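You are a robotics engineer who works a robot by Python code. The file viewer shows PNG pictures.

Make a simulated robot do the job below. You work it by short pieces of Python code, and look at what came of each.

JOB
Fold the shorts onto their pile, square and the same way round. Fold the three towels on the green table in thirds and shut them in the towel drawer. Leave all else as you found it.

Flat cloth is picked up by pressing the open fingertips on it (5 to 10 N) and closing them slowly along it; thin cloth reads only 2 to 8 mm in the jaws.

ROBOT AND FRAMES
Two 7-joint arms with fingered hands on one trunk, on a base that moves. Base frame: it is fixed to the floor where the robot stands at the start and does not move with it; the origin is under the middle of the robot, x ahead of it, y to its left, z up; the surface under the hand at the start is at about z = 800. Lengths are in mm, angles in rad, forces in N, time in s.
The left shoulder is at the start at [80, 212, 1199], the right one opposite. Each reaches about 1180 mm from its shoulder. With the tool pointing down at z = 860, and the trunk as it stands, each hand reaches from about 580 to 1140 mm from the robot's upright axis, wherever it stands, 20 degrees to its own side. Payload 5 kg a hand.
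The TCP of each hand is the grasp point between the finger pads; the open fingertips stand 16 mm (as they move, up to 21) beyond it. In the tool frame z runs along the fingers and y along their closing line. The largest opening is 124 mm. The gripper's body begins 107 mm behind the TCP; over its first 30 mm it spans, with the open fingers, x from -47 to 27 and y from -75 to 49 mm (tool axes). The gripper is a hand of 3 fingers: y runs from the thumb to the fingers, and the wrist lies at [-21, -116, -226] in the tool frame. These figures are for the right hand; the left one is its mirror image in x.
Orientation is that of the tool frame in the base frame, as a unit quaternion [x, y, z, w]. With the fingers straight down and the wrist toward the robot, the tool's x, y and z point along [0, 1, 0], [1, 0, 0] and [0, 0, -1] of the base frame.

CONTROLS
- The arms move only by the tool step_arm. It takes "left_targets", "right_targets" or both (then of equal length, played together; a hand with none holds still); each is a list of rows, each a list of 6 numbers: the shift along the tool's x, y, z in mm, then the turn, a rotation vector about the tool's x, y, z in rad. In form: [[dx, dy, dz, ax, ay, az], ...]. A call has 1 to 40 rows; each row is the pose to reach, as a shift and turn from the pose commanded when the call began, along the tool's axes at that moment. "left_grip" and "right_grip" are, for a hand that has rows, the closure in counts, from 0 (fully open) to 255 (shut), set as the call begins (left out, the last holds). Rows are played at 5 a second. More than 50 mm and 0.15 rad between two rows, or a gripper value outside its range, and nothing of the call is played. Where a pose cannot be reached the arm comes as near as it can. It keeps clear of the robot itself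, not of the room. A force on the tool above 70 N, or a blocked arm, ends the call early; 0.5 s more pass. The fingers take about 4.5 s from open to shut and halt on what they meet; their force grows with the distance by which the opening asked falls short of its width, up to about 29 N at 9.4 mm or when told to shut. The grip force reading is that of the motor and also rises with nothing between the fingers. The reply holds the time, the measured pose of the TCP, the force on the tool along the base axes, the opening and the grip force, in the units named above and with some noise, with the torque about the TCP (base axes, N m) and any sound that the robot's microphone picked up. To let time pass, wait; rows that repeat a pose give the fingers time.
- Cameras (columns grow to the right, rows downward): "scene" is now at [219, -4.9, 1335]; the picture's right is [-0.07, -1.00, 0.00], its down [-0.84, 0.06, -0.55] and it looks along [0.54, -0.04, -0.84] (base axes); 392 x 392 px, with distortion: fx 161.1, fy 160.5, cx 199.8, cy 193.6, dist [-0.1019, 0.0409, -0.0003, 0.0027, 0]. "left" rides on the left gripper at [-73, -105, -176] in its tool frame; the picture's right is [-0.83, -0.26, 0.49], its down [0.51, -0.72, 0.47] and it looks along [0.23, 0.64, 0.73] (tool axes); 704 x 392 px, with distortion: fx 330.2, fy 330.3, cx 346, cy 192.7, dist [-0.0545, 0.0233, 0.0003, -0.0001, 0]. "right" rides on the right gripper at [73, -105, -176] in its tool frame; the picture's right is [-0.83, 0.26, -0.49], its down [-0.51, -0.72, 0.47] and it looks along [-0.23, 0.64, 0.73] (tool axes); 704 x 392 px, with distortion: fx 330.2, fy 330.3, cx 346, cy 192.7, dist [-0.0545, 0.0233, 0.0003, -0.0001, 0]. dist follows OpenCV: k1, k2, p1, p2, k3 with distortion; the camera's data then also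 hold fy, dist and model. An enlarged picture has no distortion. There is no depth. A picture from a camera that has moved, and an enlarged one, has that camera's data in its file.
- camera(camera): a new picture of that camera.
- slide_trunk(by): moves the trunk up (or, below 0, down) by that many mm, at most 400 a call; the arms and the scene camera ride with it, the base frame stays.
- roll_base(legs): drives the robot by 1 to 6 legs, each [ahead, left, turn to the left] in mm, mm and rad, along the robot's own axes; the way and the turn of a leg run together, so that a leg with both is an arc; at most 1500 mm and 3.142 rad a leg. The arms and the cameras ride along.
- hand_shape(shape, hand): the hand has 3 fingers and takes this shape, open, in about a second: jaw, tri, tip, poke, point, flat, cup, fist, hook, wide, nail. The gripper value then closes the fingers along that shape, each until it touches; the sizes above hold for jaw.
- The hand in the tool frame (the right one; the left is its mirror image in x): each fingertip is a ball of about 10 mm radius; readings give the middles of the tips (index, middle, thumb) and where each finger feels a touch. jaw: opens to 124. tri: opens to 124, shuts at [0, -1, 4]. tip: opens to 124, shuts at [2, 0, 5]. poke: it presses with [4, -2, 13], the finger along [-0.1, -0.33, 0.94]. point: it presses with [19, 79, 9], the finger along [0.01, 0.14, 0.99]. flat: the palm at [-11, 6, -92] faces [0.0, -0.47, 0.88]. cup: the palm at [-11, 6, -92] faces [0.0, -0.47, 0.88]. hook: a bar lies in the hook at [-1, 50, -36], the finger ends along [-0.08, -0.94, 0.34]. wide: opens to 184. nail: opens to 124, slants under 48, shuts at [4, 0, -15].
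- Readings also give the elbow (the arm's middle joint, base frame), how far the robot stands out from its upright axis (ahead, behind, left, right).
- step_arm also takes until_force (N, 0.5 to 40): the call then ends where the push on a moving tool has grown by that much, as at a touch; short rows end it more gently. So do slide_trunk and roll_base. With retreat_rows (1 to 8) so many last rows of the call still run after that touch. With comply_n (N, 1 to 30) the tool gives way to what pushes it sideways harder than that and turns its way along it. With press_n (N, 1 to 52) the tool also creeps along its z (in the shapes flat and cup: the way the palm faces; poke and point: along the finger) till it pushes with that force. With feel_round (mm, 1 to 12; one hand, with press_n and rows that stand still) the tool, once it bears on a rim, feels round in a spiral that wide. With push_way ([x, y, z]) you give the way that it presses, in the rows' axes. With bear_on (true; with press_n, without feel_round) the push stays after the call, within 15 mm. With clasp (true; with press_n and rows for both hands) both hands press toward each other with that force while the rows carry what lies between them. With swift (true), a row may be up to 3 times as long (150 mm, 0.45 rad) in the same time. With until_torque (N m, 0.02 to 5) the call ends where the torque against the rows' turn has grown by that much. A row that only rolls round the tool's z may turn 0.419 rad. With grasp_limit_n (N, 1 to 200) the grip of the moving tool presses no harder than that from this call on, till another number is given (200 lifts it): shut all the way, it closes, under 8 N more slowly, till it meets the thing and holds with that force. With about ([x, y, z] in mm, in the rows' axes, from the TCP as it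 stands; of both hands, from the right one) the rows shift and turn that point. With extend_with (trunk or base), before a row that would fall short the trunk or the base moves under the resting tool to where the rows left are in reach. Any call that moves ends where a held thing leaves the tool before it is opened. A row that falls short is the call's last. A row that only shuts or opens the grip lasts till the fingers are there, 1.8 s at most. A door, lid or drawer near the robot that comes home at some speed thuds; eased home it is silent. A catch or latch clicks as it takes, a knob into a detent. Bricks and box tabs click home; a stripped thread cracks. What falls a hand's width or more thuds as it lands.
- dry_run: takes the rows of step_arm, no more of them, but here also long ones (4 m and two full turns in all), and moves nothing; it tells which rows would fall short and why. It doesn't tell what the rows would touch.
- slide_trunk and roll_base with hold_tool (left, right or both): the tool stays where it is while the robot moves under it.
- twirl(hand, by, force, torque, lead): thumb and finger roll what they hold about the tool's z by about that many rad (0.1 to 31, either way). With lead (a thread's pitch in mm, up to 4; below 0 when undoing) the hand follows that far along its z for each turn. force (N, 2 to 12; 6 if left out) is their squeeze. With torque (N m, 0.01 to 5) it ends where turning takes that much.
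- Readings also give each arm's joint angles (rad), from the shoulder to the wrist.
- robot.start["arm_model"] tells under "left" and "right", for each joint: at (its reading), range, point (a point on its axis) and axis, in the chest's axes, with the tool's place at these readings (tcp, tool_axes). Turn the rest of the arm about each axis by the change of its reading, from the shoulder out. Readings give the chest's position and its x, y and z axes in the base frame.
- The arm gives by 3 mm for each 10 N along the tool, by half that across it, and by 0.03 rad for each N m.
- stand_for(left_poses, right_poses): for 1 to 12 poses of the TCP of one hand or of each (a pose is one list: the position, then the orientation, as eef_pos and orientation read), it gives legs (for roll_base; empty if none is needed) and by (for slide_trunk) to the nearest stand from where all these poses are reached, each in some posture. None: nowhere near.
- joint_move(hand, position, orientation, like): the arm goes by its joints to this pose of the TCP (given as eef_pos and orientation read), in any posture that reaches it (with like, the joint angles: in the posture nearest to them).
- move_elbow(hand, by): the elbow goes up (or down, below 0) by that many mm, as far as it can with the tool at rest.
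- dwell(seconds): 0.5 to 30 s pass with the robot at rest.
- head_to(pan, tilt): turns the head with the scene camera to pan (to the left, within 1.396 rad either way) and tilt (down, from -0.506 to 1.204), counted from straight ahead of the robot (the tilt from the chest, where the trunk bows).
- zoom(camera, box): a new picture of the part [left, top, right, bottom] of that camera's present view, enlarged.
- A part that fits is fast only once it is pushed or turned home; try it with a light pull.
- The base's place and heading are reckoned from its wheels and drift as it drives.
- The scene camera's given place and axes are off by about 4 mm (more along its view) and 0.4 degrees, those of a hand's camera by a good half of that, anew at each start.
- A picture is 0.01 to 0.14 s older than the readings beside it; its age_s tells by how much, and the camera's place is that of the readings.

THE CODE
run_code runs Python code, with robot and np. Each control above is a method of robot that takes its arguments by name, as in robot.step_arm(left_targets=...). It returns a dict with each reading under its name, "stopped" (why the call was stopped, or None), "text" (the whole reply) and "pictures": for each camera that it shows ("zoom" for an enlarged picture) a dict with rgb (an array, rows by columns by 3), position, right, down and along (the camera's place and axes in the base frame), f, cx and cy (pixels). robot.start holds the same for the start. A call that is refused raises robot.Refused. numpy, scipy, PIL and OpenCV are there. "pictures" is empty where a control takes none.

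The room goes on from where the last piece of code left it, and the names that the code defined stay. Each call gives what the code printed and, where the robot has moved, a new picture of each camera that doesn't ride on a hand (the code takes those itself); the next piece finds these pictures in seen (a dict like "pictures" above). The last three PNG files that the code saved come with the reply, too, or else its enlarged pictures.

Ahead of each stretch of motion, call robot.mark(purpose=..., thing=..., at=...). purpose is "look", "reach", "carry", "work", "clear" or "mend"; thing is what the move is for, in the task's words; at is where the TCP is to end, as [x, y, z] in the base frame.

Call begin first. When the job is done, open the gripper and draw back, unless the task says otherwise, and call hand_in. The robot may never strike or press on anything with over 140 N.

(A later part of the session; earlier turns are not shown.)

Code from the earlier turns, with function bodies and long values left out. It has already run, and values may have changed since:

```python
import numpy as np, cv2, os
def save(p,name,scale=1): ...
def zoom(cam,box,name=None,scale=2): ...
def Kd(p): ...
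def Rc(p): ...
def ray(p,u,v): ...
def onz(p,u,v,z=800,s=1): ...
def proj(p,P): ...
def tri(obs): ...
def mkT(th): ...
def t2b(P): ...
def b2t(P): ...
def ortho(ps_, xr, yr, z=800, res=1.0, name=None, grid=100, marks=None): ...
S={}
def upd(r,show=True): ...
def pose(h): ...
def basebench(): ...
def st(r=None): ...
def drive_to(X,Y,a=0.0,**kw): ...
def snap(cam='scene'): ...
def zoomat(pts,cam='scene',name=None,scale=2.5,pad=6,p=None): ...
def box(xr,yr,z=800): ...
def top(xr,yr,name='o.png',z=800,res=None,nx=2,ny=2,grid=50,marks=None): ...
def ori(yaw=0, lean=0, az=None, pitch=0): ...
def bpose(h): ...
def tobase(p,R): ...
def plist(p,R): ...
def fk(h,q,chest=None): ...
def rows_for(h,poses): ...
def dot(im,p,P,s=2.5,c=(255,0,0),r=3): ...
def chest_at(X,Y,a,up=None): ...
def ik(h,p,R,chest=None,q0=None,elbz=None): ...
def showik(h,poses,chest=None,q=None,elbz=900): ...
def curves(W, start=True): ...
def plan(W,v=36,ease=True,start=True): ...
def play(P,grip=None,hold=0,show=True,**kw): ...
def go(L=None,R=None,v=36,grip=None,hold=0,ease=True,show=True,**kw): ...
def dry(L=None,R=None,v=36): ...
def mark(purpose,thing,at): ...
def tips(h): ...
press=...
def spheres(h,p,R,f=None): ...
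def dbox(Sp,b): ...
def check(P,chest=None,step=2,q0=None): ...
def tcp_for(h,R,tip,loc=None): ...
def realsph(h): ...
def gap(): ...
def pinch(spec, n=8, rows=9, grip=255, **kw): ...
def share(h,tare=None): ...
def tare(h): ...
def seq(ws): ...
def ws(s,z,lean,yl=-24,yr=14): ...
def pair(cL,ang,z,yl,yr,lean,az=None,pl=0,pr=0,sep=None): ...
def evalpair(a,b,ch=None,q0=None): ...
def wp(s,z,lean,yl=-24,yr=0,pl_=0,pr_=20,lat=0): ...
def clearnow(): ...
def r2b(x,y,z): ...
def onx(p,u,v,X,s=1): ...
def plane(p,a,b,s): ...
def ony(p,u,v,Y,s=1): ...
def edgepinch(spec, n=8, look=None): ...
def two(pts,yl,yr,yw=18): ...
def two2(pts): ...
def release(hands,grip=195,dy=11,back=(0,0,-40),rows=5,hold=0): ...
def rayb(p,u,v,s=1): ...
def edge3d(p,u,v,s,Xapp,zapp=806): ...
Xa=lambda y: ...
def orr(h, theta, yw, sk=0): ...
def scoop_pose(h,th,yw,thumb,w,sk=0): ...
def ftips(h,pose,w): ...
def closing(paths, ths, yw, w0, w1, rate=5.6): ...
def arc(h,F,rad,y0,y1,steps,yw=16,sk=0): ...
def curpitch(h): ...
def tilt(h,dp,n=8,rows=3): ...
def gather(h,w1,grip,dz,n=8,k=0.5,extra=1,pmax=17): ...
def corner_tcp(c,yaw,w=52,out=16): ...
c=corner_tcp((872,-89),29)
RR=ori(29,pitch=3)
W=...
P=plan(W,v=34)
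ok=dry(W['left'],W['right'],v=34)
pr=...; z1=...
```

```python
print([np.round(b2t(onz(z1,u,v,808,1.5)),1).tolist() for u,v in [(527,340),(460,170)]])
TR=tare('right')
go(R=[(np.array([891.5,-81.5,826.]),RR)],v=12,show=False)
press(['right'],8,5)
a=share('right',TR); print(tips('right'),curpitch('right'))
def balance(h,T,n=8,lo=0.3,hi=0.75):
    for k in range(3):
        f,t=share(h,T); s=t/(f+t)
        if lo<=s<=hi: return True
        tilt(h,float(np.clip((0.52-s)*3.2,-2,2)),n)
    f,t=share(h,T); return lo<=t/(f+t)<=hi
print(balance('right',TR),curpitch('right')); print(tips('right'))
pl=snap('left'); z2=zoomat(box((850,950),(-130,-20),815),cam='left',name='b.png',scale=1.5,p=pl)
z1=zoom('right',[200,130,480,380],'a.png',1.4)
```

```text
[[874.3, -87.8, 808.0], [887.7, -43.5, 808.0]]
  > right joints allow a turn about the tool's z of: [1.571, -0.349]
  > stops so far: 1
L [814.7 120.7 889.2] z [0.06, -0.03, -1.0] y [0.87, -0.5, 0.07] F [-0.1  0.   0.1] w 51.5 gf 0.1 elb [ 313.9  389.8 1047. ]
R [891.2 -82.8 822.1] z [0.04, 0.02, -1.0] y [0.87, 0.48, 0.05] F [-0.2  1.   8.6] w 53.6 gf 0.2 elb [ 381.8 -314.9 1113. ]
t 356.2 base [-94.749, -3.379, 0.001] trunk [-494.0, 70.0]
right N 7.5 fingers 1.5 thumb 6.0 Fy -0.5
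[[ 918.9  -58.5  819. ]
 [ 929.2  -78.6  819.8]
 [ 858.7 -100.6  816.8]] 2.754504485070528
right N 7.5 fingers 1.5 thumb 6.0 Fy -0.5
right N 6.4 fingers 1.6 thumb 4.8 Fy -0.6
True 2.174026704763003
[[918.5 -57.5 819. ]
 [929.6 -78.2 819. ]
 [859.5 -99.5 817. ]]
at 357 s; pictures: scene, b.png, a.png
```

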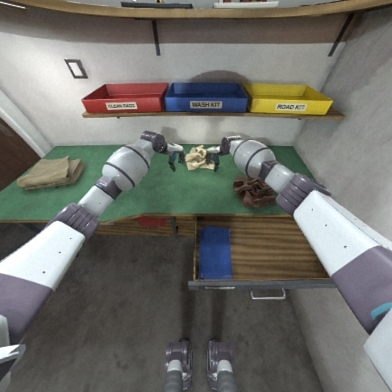

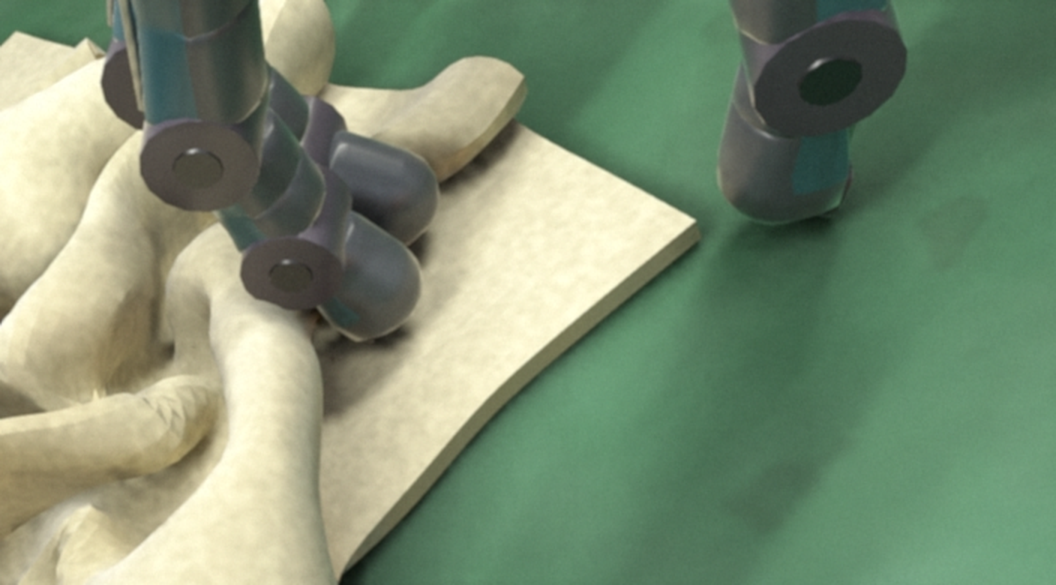

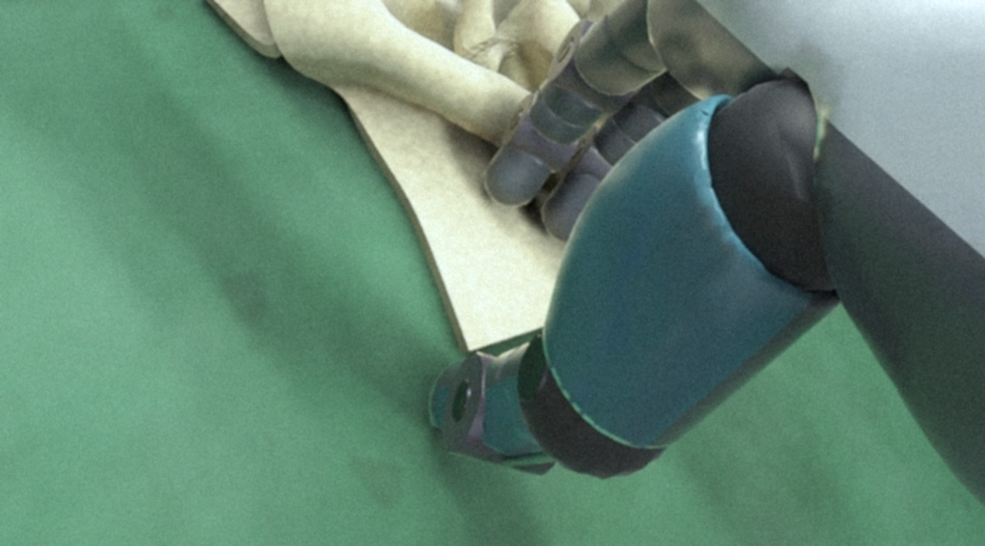

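```python
gather('right',0,255,2.4,n=8,k=0.2,extra=2,pmax=6)
print(S['right_fingertips'])
pl=snap('left'); z2=zoomat(box((850,950),(-130,-20),815),cam='left',name='b.png',scale=1.5,p=pl)
z1=zoom('right',[200,130,480,380],'a.png',1.4)
```

```text
> right joints allow a turn about the tool's z of: [1.571, -0.349]
  > stops so far: 1
L [814.7 120.7 889.5] z [0.06, -0.03, -1.0] y [0.87, -0.5, 0.07] F [-0.4 -0.2  0.3] w 51.5 gf 0.1 elb [ 313.9  389.8 1047. ]
R [900.2 -77.2 823.1] z [0.09, 0.04, -1.0] y [0.87, 0.49, 0.1] F [0.4 1.4 6. ] w 0.0 gf 29.3 elb [ 380.  -310.7 1109.9]
t 359.9 base [-94.749, -3.379, 0.001] trunk [-494.0, 70.0]
[[7.7, 2.6, 4.8], [-15.5, 5.1, 5.5], [0.0, -10.4, 4.7]]
at 360 s; pictures: scene, b.png, a.png
```

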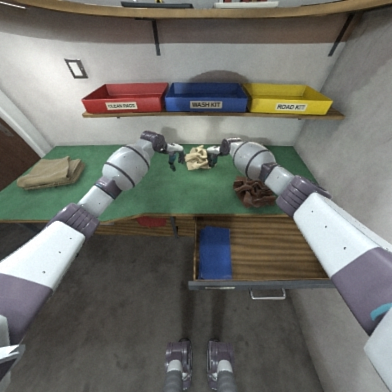

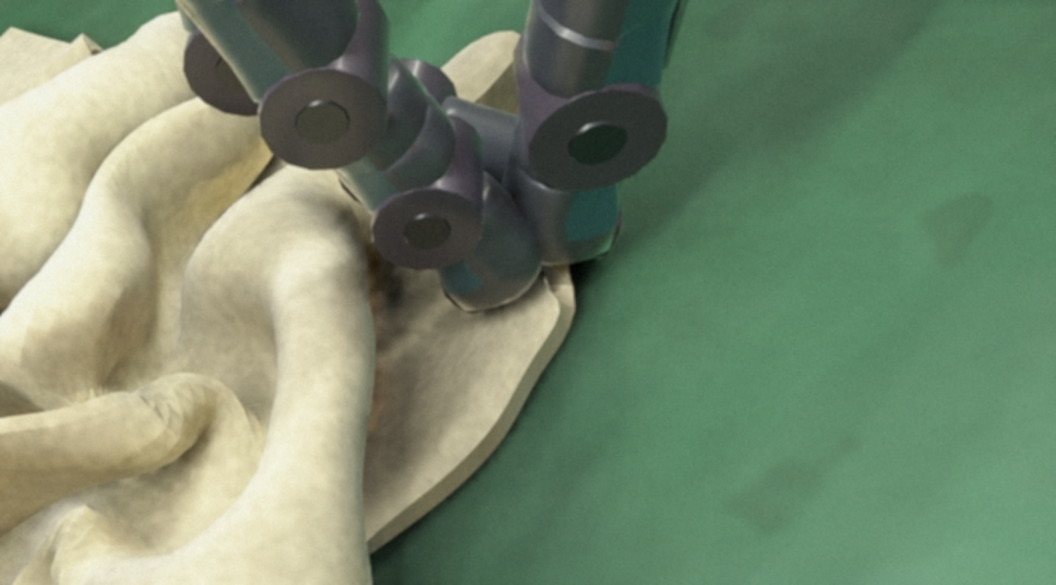

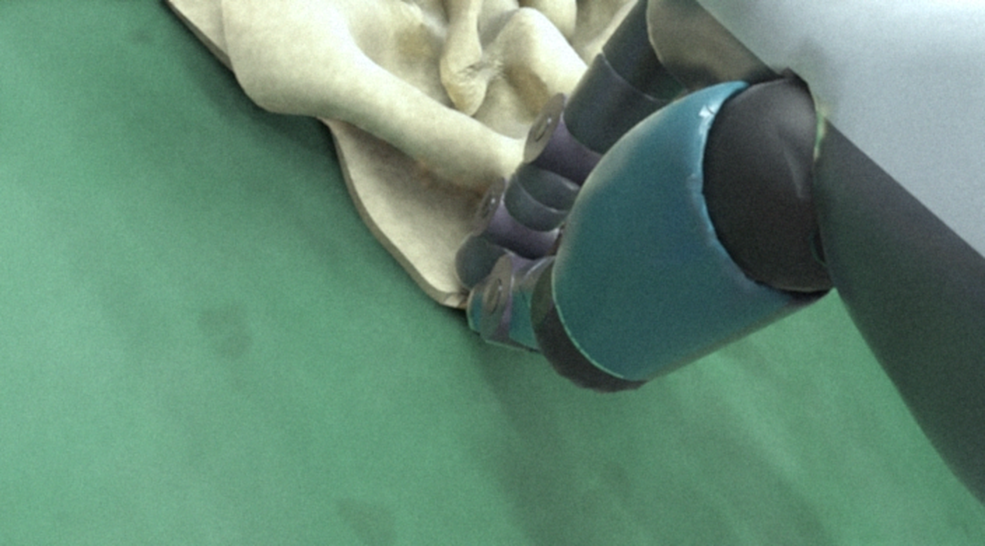

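```python
z2=zoomat(box((880,920),(-100,-55),812),cam='left',name='b.png',scale=1.3,p=pl,pad=2)
p,R=bpose('right')
go(R=[(p+[-2,-3,22],R)],v=10)
pl=snap('left'); z3=zoomat(box((860,940),(-120,-30),820),cam='left',name='c.png',scale=1.5,p=pl)
z1=zoom('right',[200,130,480,380],'a.png',1.4)
```

```text
> right joints allow a turn about the tool's z of: [1.571, -0.524]
  > stops so far: 1
L [815.6 120.6 889.2] z [0.06, -0.03, -1.0] y [0.87, -0.5, 0.07] F [ 0.2 -0.3  0.4] w 51.5 gf 0.1 elb [ 315.   389.4 1048. ]
R [898.2 -80.5 840.8] z [0.09, 0.04, -1.0] y [0.87, 0.49, 0.1] F [-0.1  1.8  0.9] w 0.0 gf 29.4 elb [ 379.3 -324.8 1114. ]
t 361.4 base [-94.749, -3.379, 0.001] trunk [-494.0, 70.0]
at 362 s; pictures: scene, b.png, c.png, a.png
```

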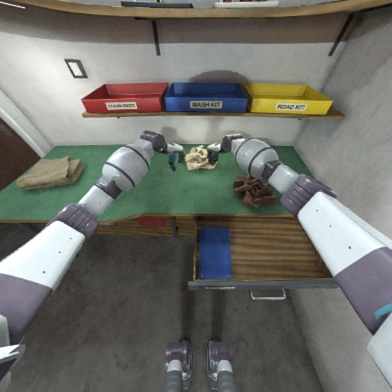

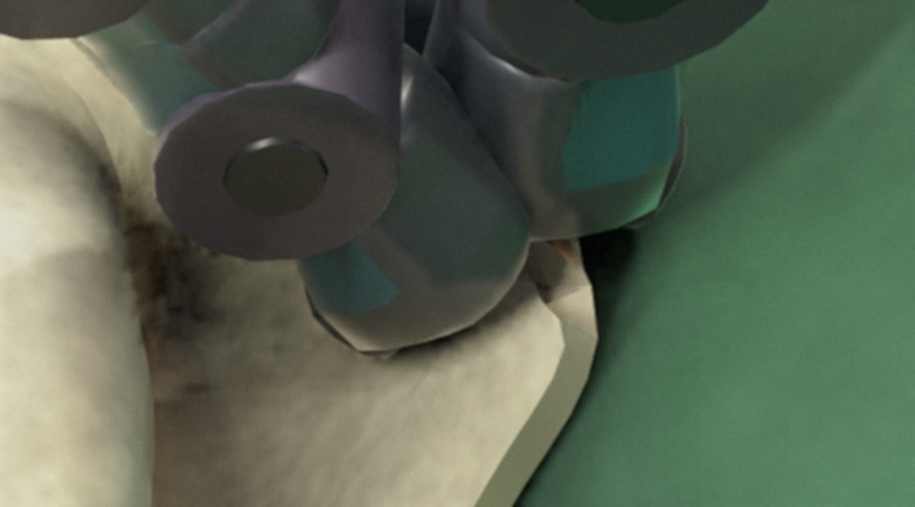

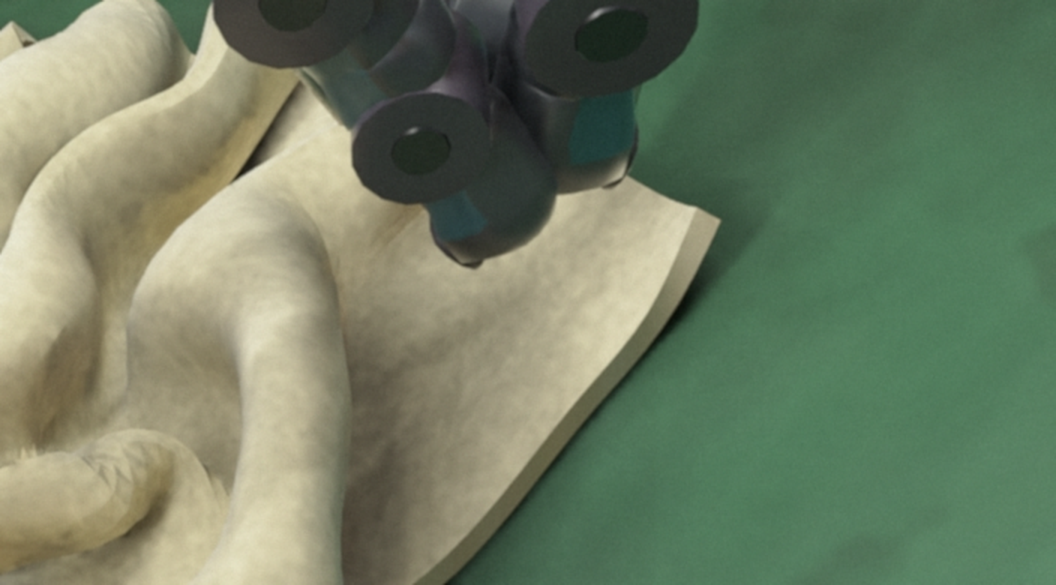

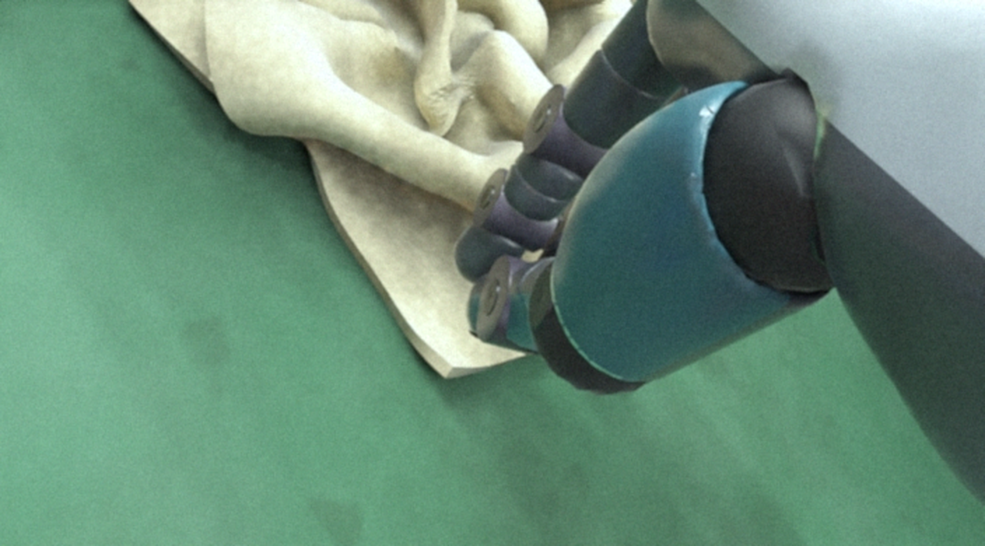

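```python
X,e=tri([(z3,706,212,1.5),(z1,448,376,1.4)]); print(b2t(X),e)
X,e=tri([(z3,645,320,1.5),(z1,405,330,1.4)]); print(b2t(X),e)
print(tips('right'))
pr=snap('right'); ortho([pl,z3],(830,980),(-140,110),z=808,res=0.22,name='o.png',grid=25,marks=tips('right'));
ortho([pr,z1],(830,980),(-140,110),z=808,res=0.22,name='b.png',grid=25,marks=tips('right'));
```

```text
[872.4 -89.9 823.4] [0.5, 0.5]
[872.3 -71.8 819.7] [0.4, 0.4]
[[896.  -70.9 835.1]
 [904.3 -95.4 839.1]
 [893.1 -84.3 837.2]]
at 362 s; pictures: o.png, b.png
```

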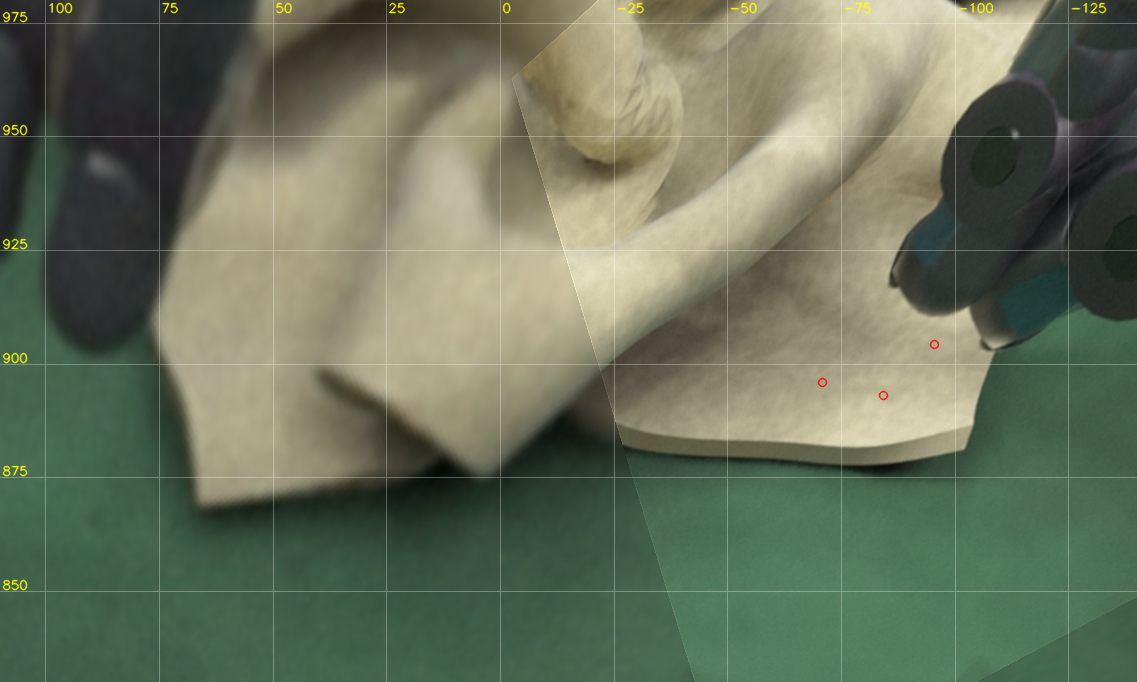

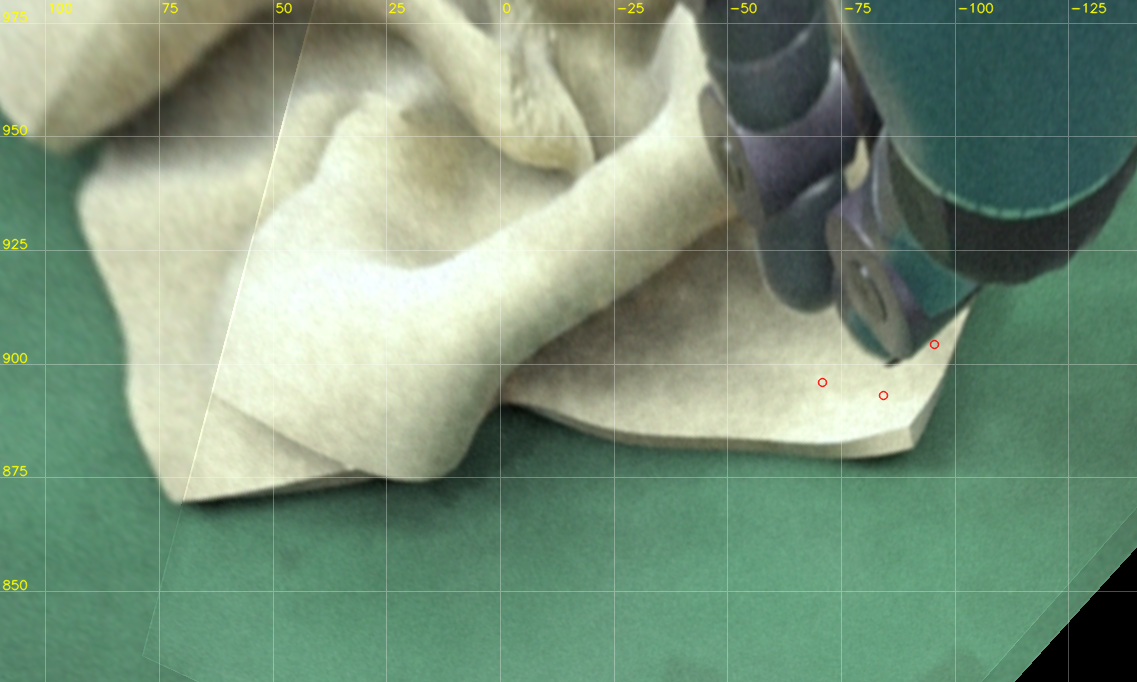

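```python
c=corner_tcp((872.4,-89.5),29,w=50,out=17); print(c)
RR=ori(29,pitch=1.5)
mark('mend','cream towel corner',[c[0],c[1],822])
p,R=bpose('right')
P={'right':[(p+(np.array([c[0],c[1],848.])-p)*min(1,i/4),RR) for i in range(1,9)]}
play(P,grip=150,show=False)
TR=tare('right')
go(R=[(np.array([c[0],c[1],826.]),RR)],v=12,show=False)
press(['right'],8,5)
print(balance('right',TR,lo=0.2,hi=0.6),curpitch('right')); print(tips('right'))
pl=snap('left'); z2=zoomat(box((860,940),(-120,-30),815),cam='left',name='b.png',scale=1.5,p=pl)
```

```text
[888.1 -80.8]
  > right joints allow a turn about the tool's z of: [1.571, -0.349]
  > stops so far: 1
L [814.9 120.3 889.2] z [0.06, -0.03, -1.0] y [0.87, -0.5, 0.07] F [ 0.1 -0.3 -0.1] w 51.5 gf 0.1 elb [ 314.9  389.4 1047. ]
R [886.9 -80.5 822.6] z [0.02, 0.02, -1.0] y [0.88, 0.48, 0.03] F [-0.3  0.8  5.9] w 50.5 gf 0.1 elb [ 381.3 -313.4 1112. ]
t 365.6 base [-94.749, -3.379, 0.001] trunk [-494.0, 70.0]
right N 4.9 fingers 3.9 thumb 1.0 Fy -0.5
True 1.6664274342160947
[[913.  -57.3 818.8]
 [925.1 -78.3 819.9]
 [855.  -97.7 818.3]]
at 366 s; pictures: scene, b.png
```

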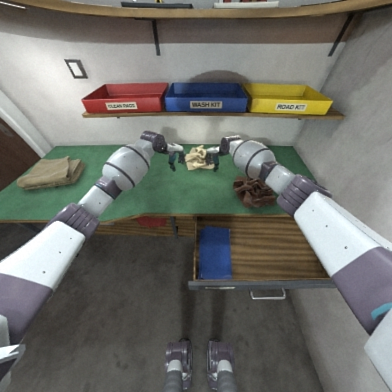

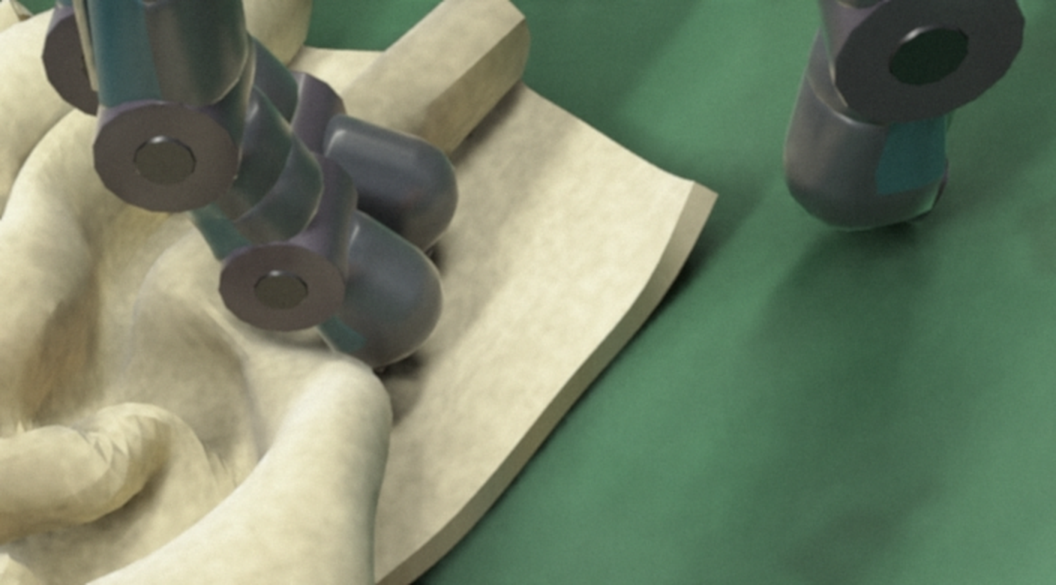

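```python
gather('right',26,205,2.0,n=9,k=0.5,extra=1,pmax=3.2)
share('right',TR); print(tips('right'))
pl=snap('left'); z2=zoomat(box((860,940),(-120,-30),815),cam='left',name='b.png',scale=1.5,p=pl)
```

```text
> right joints allow a turn about the tool's z of: [1.396, -0.349]
  > stops so far: 1
L [815.1 120.6 889.4] z [0.06, -0.03, -1.0] y [0.87, -0.5, 0.07] F [0.2 0.  0.5] w 51.5 gf 0.0 elb [ 315.   389.5 1048.2]
R [898.6 -73.6 820.7] z [0.04, 0.02, -1.0] y [0.88, 0.48, 0.04] F [0.4 3.1 6.9] w 16.1 gf 3.0 elb [ 386.6 -294.1 1116. ]
t 367.3 base [-94.84, -3.338, 0.001] trunk [-494.0, 70.0]
right N 5.9 fingers 4.0 thumb 1.9 Fy 1.3
[[905.3 -60.6 817.6]
 [921.4 -79.5 818.1]
 [887.1 -78.9 818. ]]
at 367 s; pictures: scene, b.png
```

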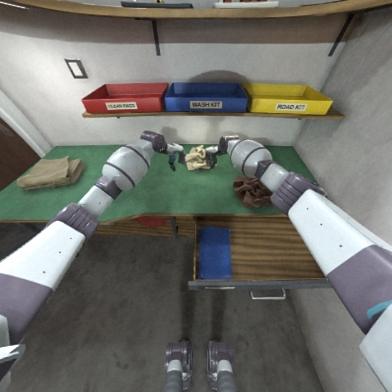

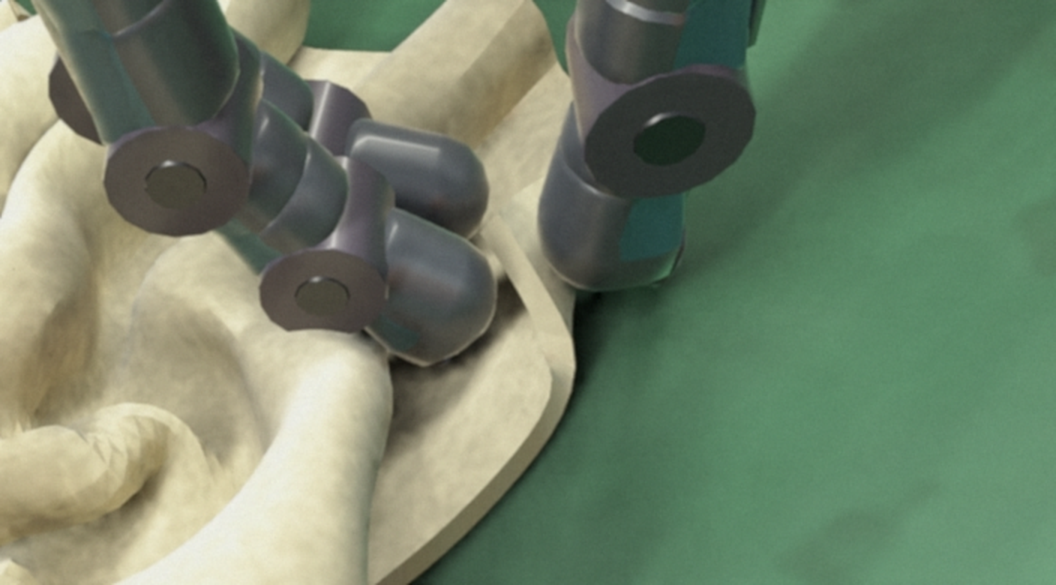

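```python
def thumb_pose(h,R,thumb,w,tz=4):
    return (np.array(thumb,float)-R.apply([0,-(w/2+10),tz]),R)
t0=tips('right')[2]; d=np.array([np.cos(np.radians(29)),np.sin(np.radians(29)),0])
t1=t0-d*10; t1[2]=818.0
Rn=ori(29,pitch=13)
e=thumb_pose('right',Rn,t1,25)
P=plan({'right':[e]},v=3.5); print(len(P['right']))
play(P,grip=206,hold=1)
print(tips('right'))
pl=snap('left'); z2=zoomat(box((860,940),(-120,-30),815),cam='left',name='b.png',scale=1.5,p=pl)
z1=zoom('right',[240,170,440,340],'a.png',1.4)
```

```text
19
  > right joints allow a turn about the tool's z of: [1.745, -0.698]
  > stops so far: 1
L [815.2 120.4 889.4] z [0.06, -0.03, -1.0] y [0.87, -0.5, 0.07] F [-0.1 -0.2  0.3] w 51.5 gf 0.1 elb [ 315.   389.5 1048.2]
R [896.1 -75.  824.6] z [0.19, 0.11, -0.98] y [0.85, 0.47, 0.22] F [-0.5  1.2  4.1] w 13.0 gf 0.3 elb [ 361.1 -340.6 1085.1]
t 371.9 base [-94.749, -3.379, 0.001] trunk [-494.0, 70.0]
[[904.9 -60.5 822.9]
 [917.5 -80.7 822.4]
 [882.5 -82.8 817.8]]
at 372 s; pictures: scene, b.png, a.png
```

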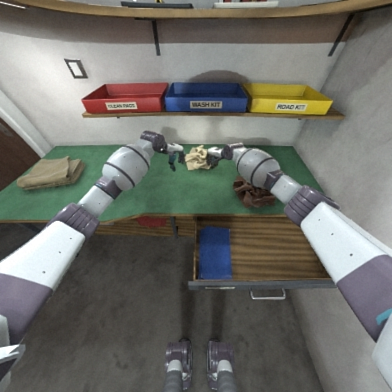

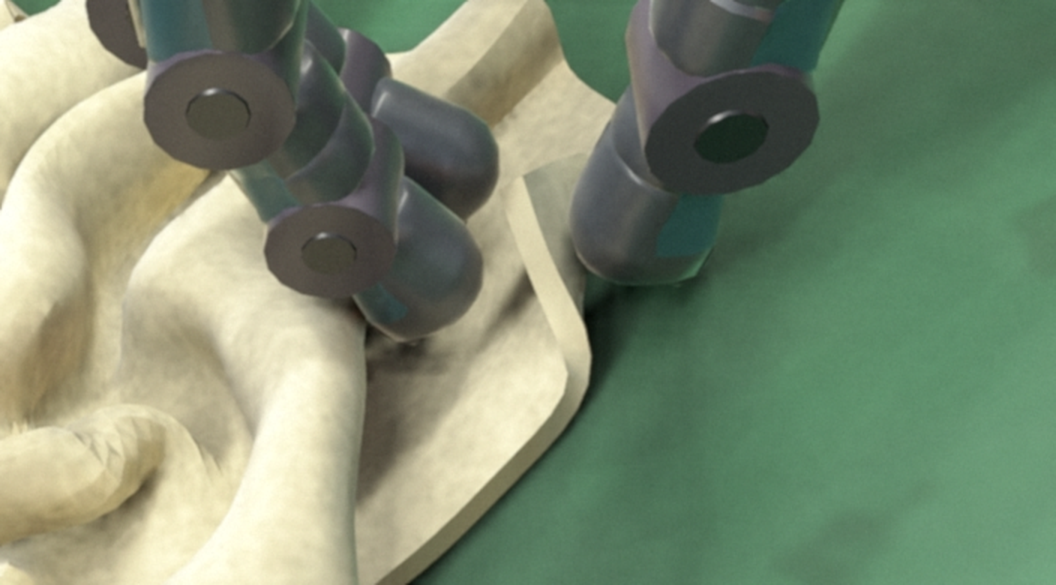

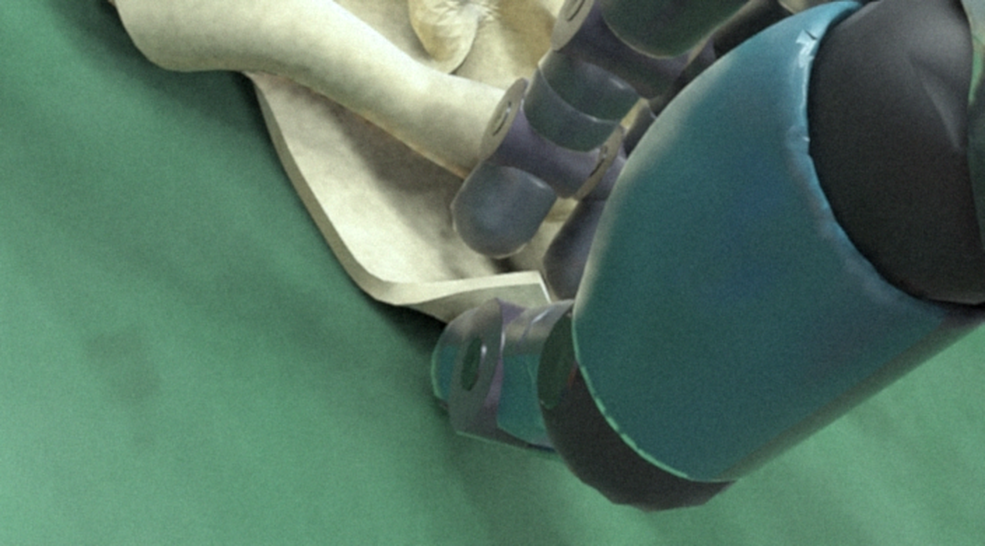

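```python
X,e=tri([(z2,514,184,1.5),(z1,540,273,1.4)]); print(b2t(X),e)
X,e=tri([(z2,578,368,1.5),(z1,385,292,1.4)]); print(b2t(X),e)
print(S['right_fingertips'],S.get('right_touch'))
```

```text
[890.4 -75.1 836.3] [0.4, 0.4]
[873.8 -58.3 818.2] [0.1, 0.1]
[[8.4, 14.0, 4.9], [-15.4, 15.1, 5.5], [-0.2, -16.8, 3.2]] [None, None, [4.0, -20.9, 15.6]]
at 372 s; pictures: none, as the robot has not moved
```

```python
p,R=bpose('right')
P={'right':[(p+R.apply([0,-2*min(1,i/3),0])+[0,0,-0.5],R) for i in range(1,7)]}
play(P,grip=255); print(S['right_fingertips'])
p,R=bpose('right')
mark('work','cream towel',[850,-160,856])
go(R=[(p+[-3,-6,18],R),(np.array([872,-122,852.]),ori(27,pitch=14))],v=16)
pl=snap('left'); z2=zoomat(box((840,950),(-150,100),815),cam='left',name='b.png',scale=1.6,p=pl)
T=top((800,1050),(-200,140),'o.png',z=805,nx=2,ny=2,grid=25)
```

```text
> right joints allow a turn about the tool's z of: [1.745, -0.698]
  > stops so far: 1
L [815.4 120.5 889.1] z [0.06, -0.03, -1.0] y [0.87, -0.5, 0.07] F [0.3 0.2 0.4] w 51.5 gf 0.1 elb [ 315.   389.5 1048.2]
R [894.8 -75.8 822.3] z [0.19, 0.11, -0.98] y [0.85, 0.47, 0.22] F [-0.3  2.8  2.2] w 4.3 gf 29.3 elb [ 359.5 -342.1 1083.9]
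t 374.0 base [-94.749, -3.379, 0.001] trunk [-494.0, 70.0]
[[3.7, 9.1, 4.4], [-16.6, 9.5, 3.5], [-1.0, -11.4, 2.1]]
  > right joints allow a turn about the tool's z of: [2.269, -1.047]
  > stops so far: 1
L [815.7 120.5 888.9] z [0.06, -0.03, -1.0] y [0.87, -0.5, 0.07] F [ 0.3 -0.   0.8] w 51.5 gf 0.2 elb [ 315.   389.3 1046.9]
R [ 872.4 -122.   851.2] z [0.22, 0.11, -0.97] y [0.86, 0.45, 0.25] F [0.4 2.  1.1] w 4.3 gf 28.8 elb [ 333.4 -405.9 1083.9]
t 375.7 base [-94.749, -3.379, 0.001] trunk [-494.0, 70.0]
at 376 s; pictures: scene, b.png, o.png
```

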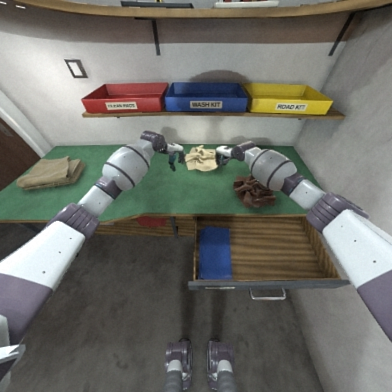

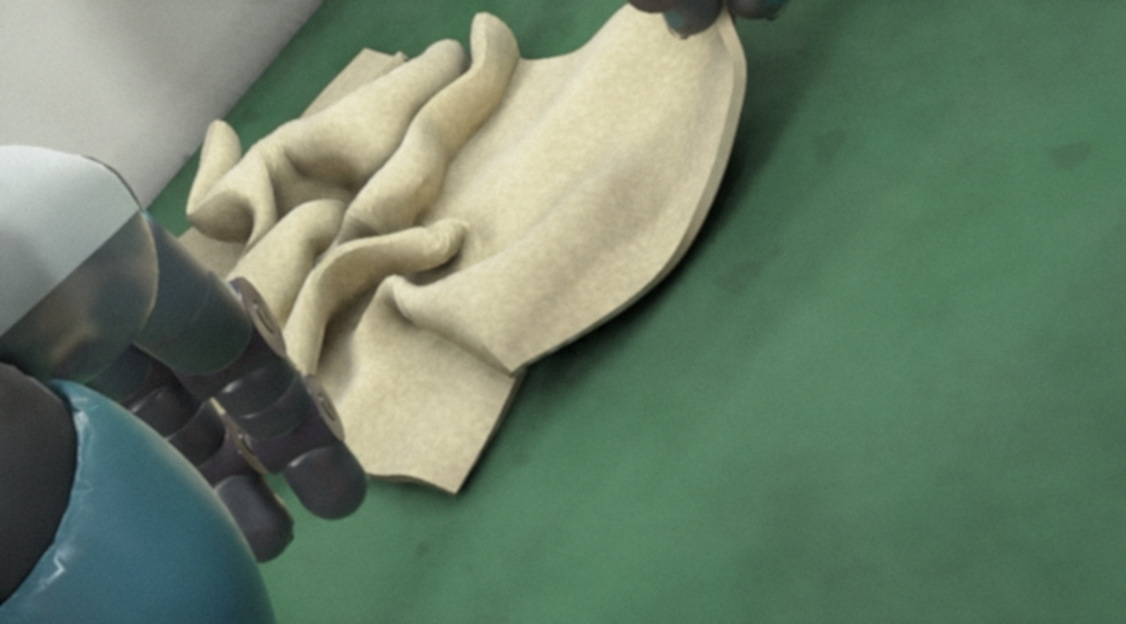

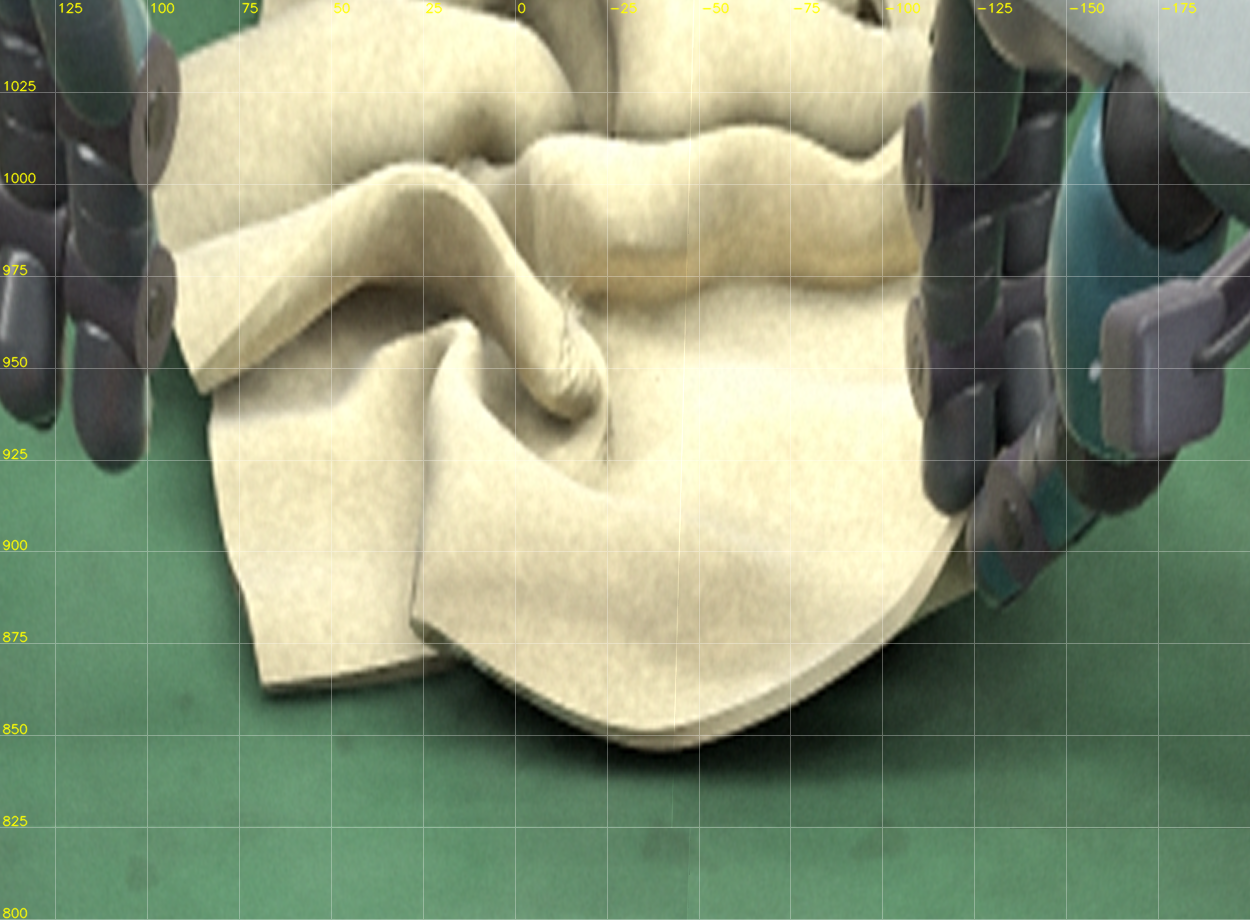

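```python
print(np.round(b2t(onz(z2,457,491,808,1.6)),1))
cl=corner_tcp((870,67),-32,w=50,out=17); print(cl)
RL=ori(-32,pitch=1.5)
W={'left':[(np.array([858,82,874.]),RL),(np.array([cl[0],cl[1],848.]),RL)],'right':[(np.array([868,-142,853.]),ori(27,pitch=14))]}
P=plan(W,v=22); check(P)
mark('reach','cream towel corner',[cl[0],cl[1],822])
play(P,grip={'left':150})
pl=snap('left'); pr=snap('right'); z2=zoomat(box((850,950),(-10,100),812),cam='left',name='b.png',scale=1.4,p=pl); z1=zoomat(box((850,950),(-10,100),812),cam='right',name='a.png',scale=1.4,p=pr)
ortho([pr,z1],(830,980),(-60,120),z=808,res=0.2,name='o.png',grid=25,marks=tips('left'));
```

```text
[869.4  65.1 808. ]
[885.3  57.5]
Traceback (most recent call last):
  File "code145", line 5, in <module>
    P=plan(W,v=22); check(P)
  File "code18", line 15, in plan
    s,F=curves(W,start); L=s[-1]
        ~~~~~~^^^^^^^^^
  File "code18", line 9, in curves
    for i in range(n-1): d[i]=max(d[i],np.linalg.norm(q[i+1][0]-q[i][0]),(q[i][1].inv()*q[i+1][1]).magnitude()*330,1e-2)
                                                      ~^^^^^
IndexError: list index out of range
at 376 s; pictures: none, as the robot has not moved
```

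```python
cl=corner_tcp((869.4,65.5),-32,w=50,out=17)
W={'left':[(np.array([858,82,874.]),RL),(np.array([cl[0],cl[1],848.]),RL)],'right':[(np.array([870,-134,852.]),ori(27,pitch=14)),(np.array([868,-142,853.]),ori(27,pitch=14))]}
P=plan(W,v=22); check(P)
mark('reach','cream towel corner',[cl[0],cl[1],822])
play(P,grip={'left':150})
pl=snap('left'); pr=snap('right'); z2=zoomat(box((850,950),(-10,100),812),cam='left',name='b.png',scale=1.4,p=pl); z1=zoomat(box((850,950),(-10,100),812),cam='right',name='a.png',scale=1.4,p=pr)
ortho([pr,z1],(830,980),(-60,120),z=808,res=0.2,name='o.png',grid=25,marks=tips('left'));
```

```text
left ik err 0.0 margin 0.61 end elbow [ 373.   279.6 1083.2]
right ik err 0.0 margin 0.88 end elbow [ 327.8 -420.1 1085.6]
   ('left', 'shelf') (54, 'row', 6, 'sph', 14)
   ('left', 'table') (50, 'row', 6, 'sph', 11)
   ('right', 'table') (45, 'row', 0, 'sph', 11)
   arms apart 121
  > left joints allow a turn about the tool's z of: [0.524, -1.571]
  > right joints allow a turn about the tool's z of: [2.269, -1.047]
  > stops so far: 1
L [884.7  55.1 848.2] z [0.02, -0.02, -1.0] y [0.85, -0.53, 0.03] F [-0.2 -0.2  0.4] w 51.8 gf 0.0 elb [ 372.7  277.3 1083. ]
R [ 867.  -141.4  853.6] z [0.21, 0.11, -0.97] y [0.87, 0.44, 0.24] F [-0.1  1.6  0.9] w 4.3 gf 29.2 elb [ 327.3 -419.6 1085. ]
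t 378.7 base [-94.749, -3.379, 0.001] trunk [-494.0, 70.0]
at 379 s; pictures: scene, b.png, a.png, o.png
```

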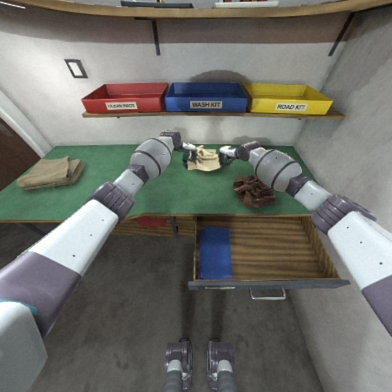

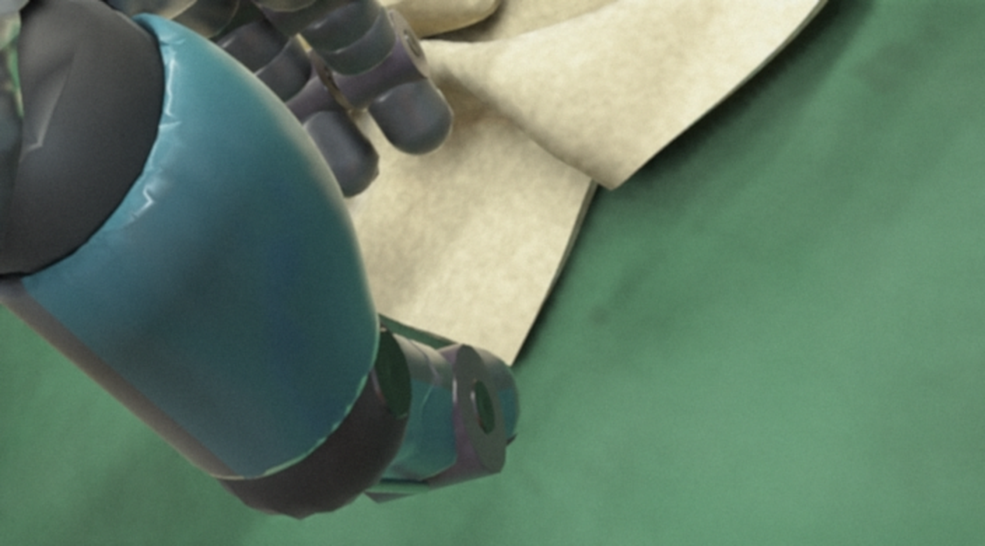

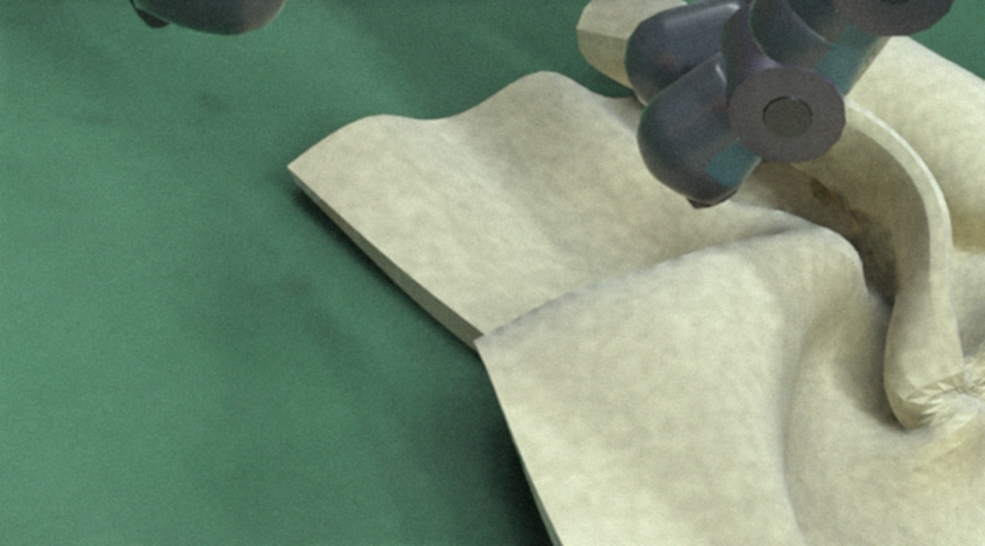

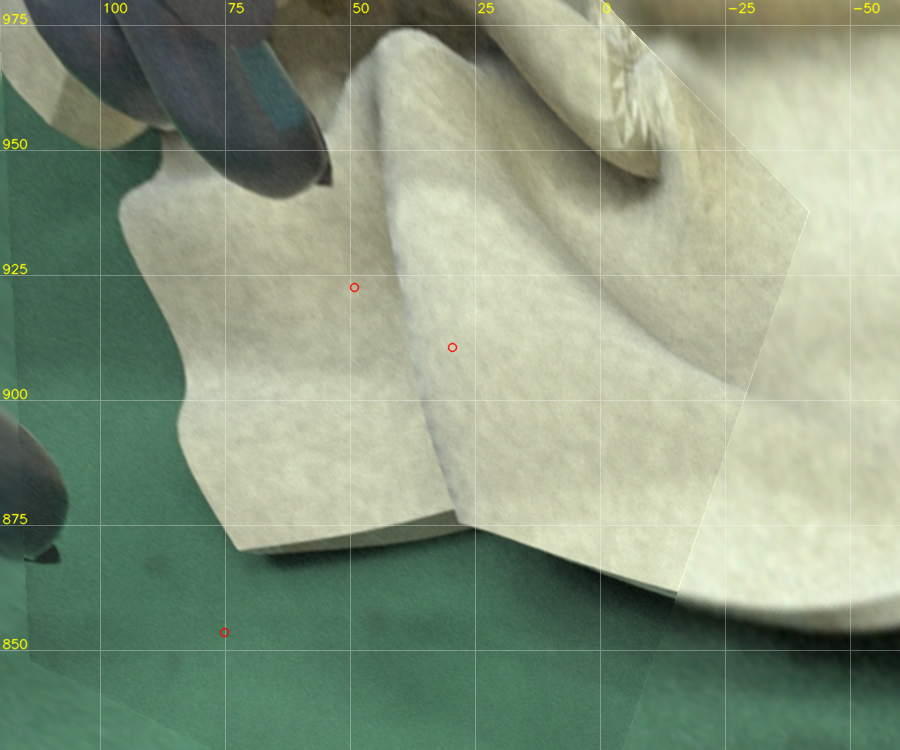

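```python
X,e=tri([(z2,514,364,1.4),(z1,288,168,1.4)]); print(b2t(X),e)
cl=corner_tcp(b2t(X)[:2],-24,w=52,out=15); print(cl)
RL=ori(-24,pitch=1.8)
TL=tare('left')
go(L=[(np.array([cl[0],cl[1],838.]),RL),(np.array([cl[0],cl[1],827.]),RL)],v=16,show=False)
press(['left'],9,5)
ok=balance('left',TL,n=9,lo=0.25,hi=0.6); print(ok,curpitch('left')); print(tips('left'))
pr=snap('right'); z1=zoomat(box((850,950),(10,100),815),cam='right',name='a.png',scale=1.4,p=pr)
if ok:
    gather('left',28,200,1.0,n=9,k=0.4,extra=1,pmax=curpitch('left')+0.5)
    share('left',TL); print(tips('left'))
    pr=snap('right'); z1=zoomat(box((850,950),(10,100),815),cam='right',name='b.png',scale=1.4,p=pr)
    z2=zoom('left',[260,170,460,340],'c.png',1.4)
```

```text
[865.3  66.3 813. ] [0.3, 0.3]
[884.4  57.7]
  > left joints allow a turn about the tool's z of: [0.524, -1.396]
  > stops so far: 1
L [884.9  58.3 823. ] z [0.03, -0.01, -1.0] y [0.91, -0.4, 0.04] F [-0.9  0.1  9.4] w 52.1 gf 0.0 elb [ 364.4  275.7 1067.8]
R [ 866.2 -141.3  853.6] z [0.21, 0.11, -0.97] y [0.87, 0.44, 0.24] F [-0.4  1.7  0.8] w 4.3 gf 29.3 elb [ 326.5 -419.3 1083.7]
t 381.1 base [-94.749, -3.379, 0.001] trunk [-494.0, 70.0]
left N 9.0 fingers 3.6 thumb 5.4 Fy -0.5
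True 2.027108520684624
[[914.3  36.9 819.2]
 [922.8  58.3 819.2]
 [851.4  73.8 818. ]]
  > left joints allow a turn about the tool's z of: [0.524, -1.396]
  > stops so far: 1
L [895.3  53.  821.4] z [0.04, -0.02, -1.0] y [0.91, -0.41, 0.05] F [ 0.7 -0.4  9.4] w 18.0 gf 3.1 elb [ 369.5  263.3 1073.9]
R [ 866.5 -141.4  854.1] z [0.21, 0.11, -0.97] y [0.87, 0.44, 0.24] F [-0.4  1.8  0.7] w 4.3 gf 29.4 elb [ 326.5 -419.2 1085. ]
t 382.8 base [-94.749, -3.379, 0.001] trunk [-494.0, 70.0]
left N 8.9 fingers 4.8 thumb 4.1 Fy 1.3
[[903.7  40.6 819.2]
 [916.3  60.2 819.8]
 [883.6  57.1 820.1]]
at 383 s; pictures: scene, a.png, b.png, c.png
```

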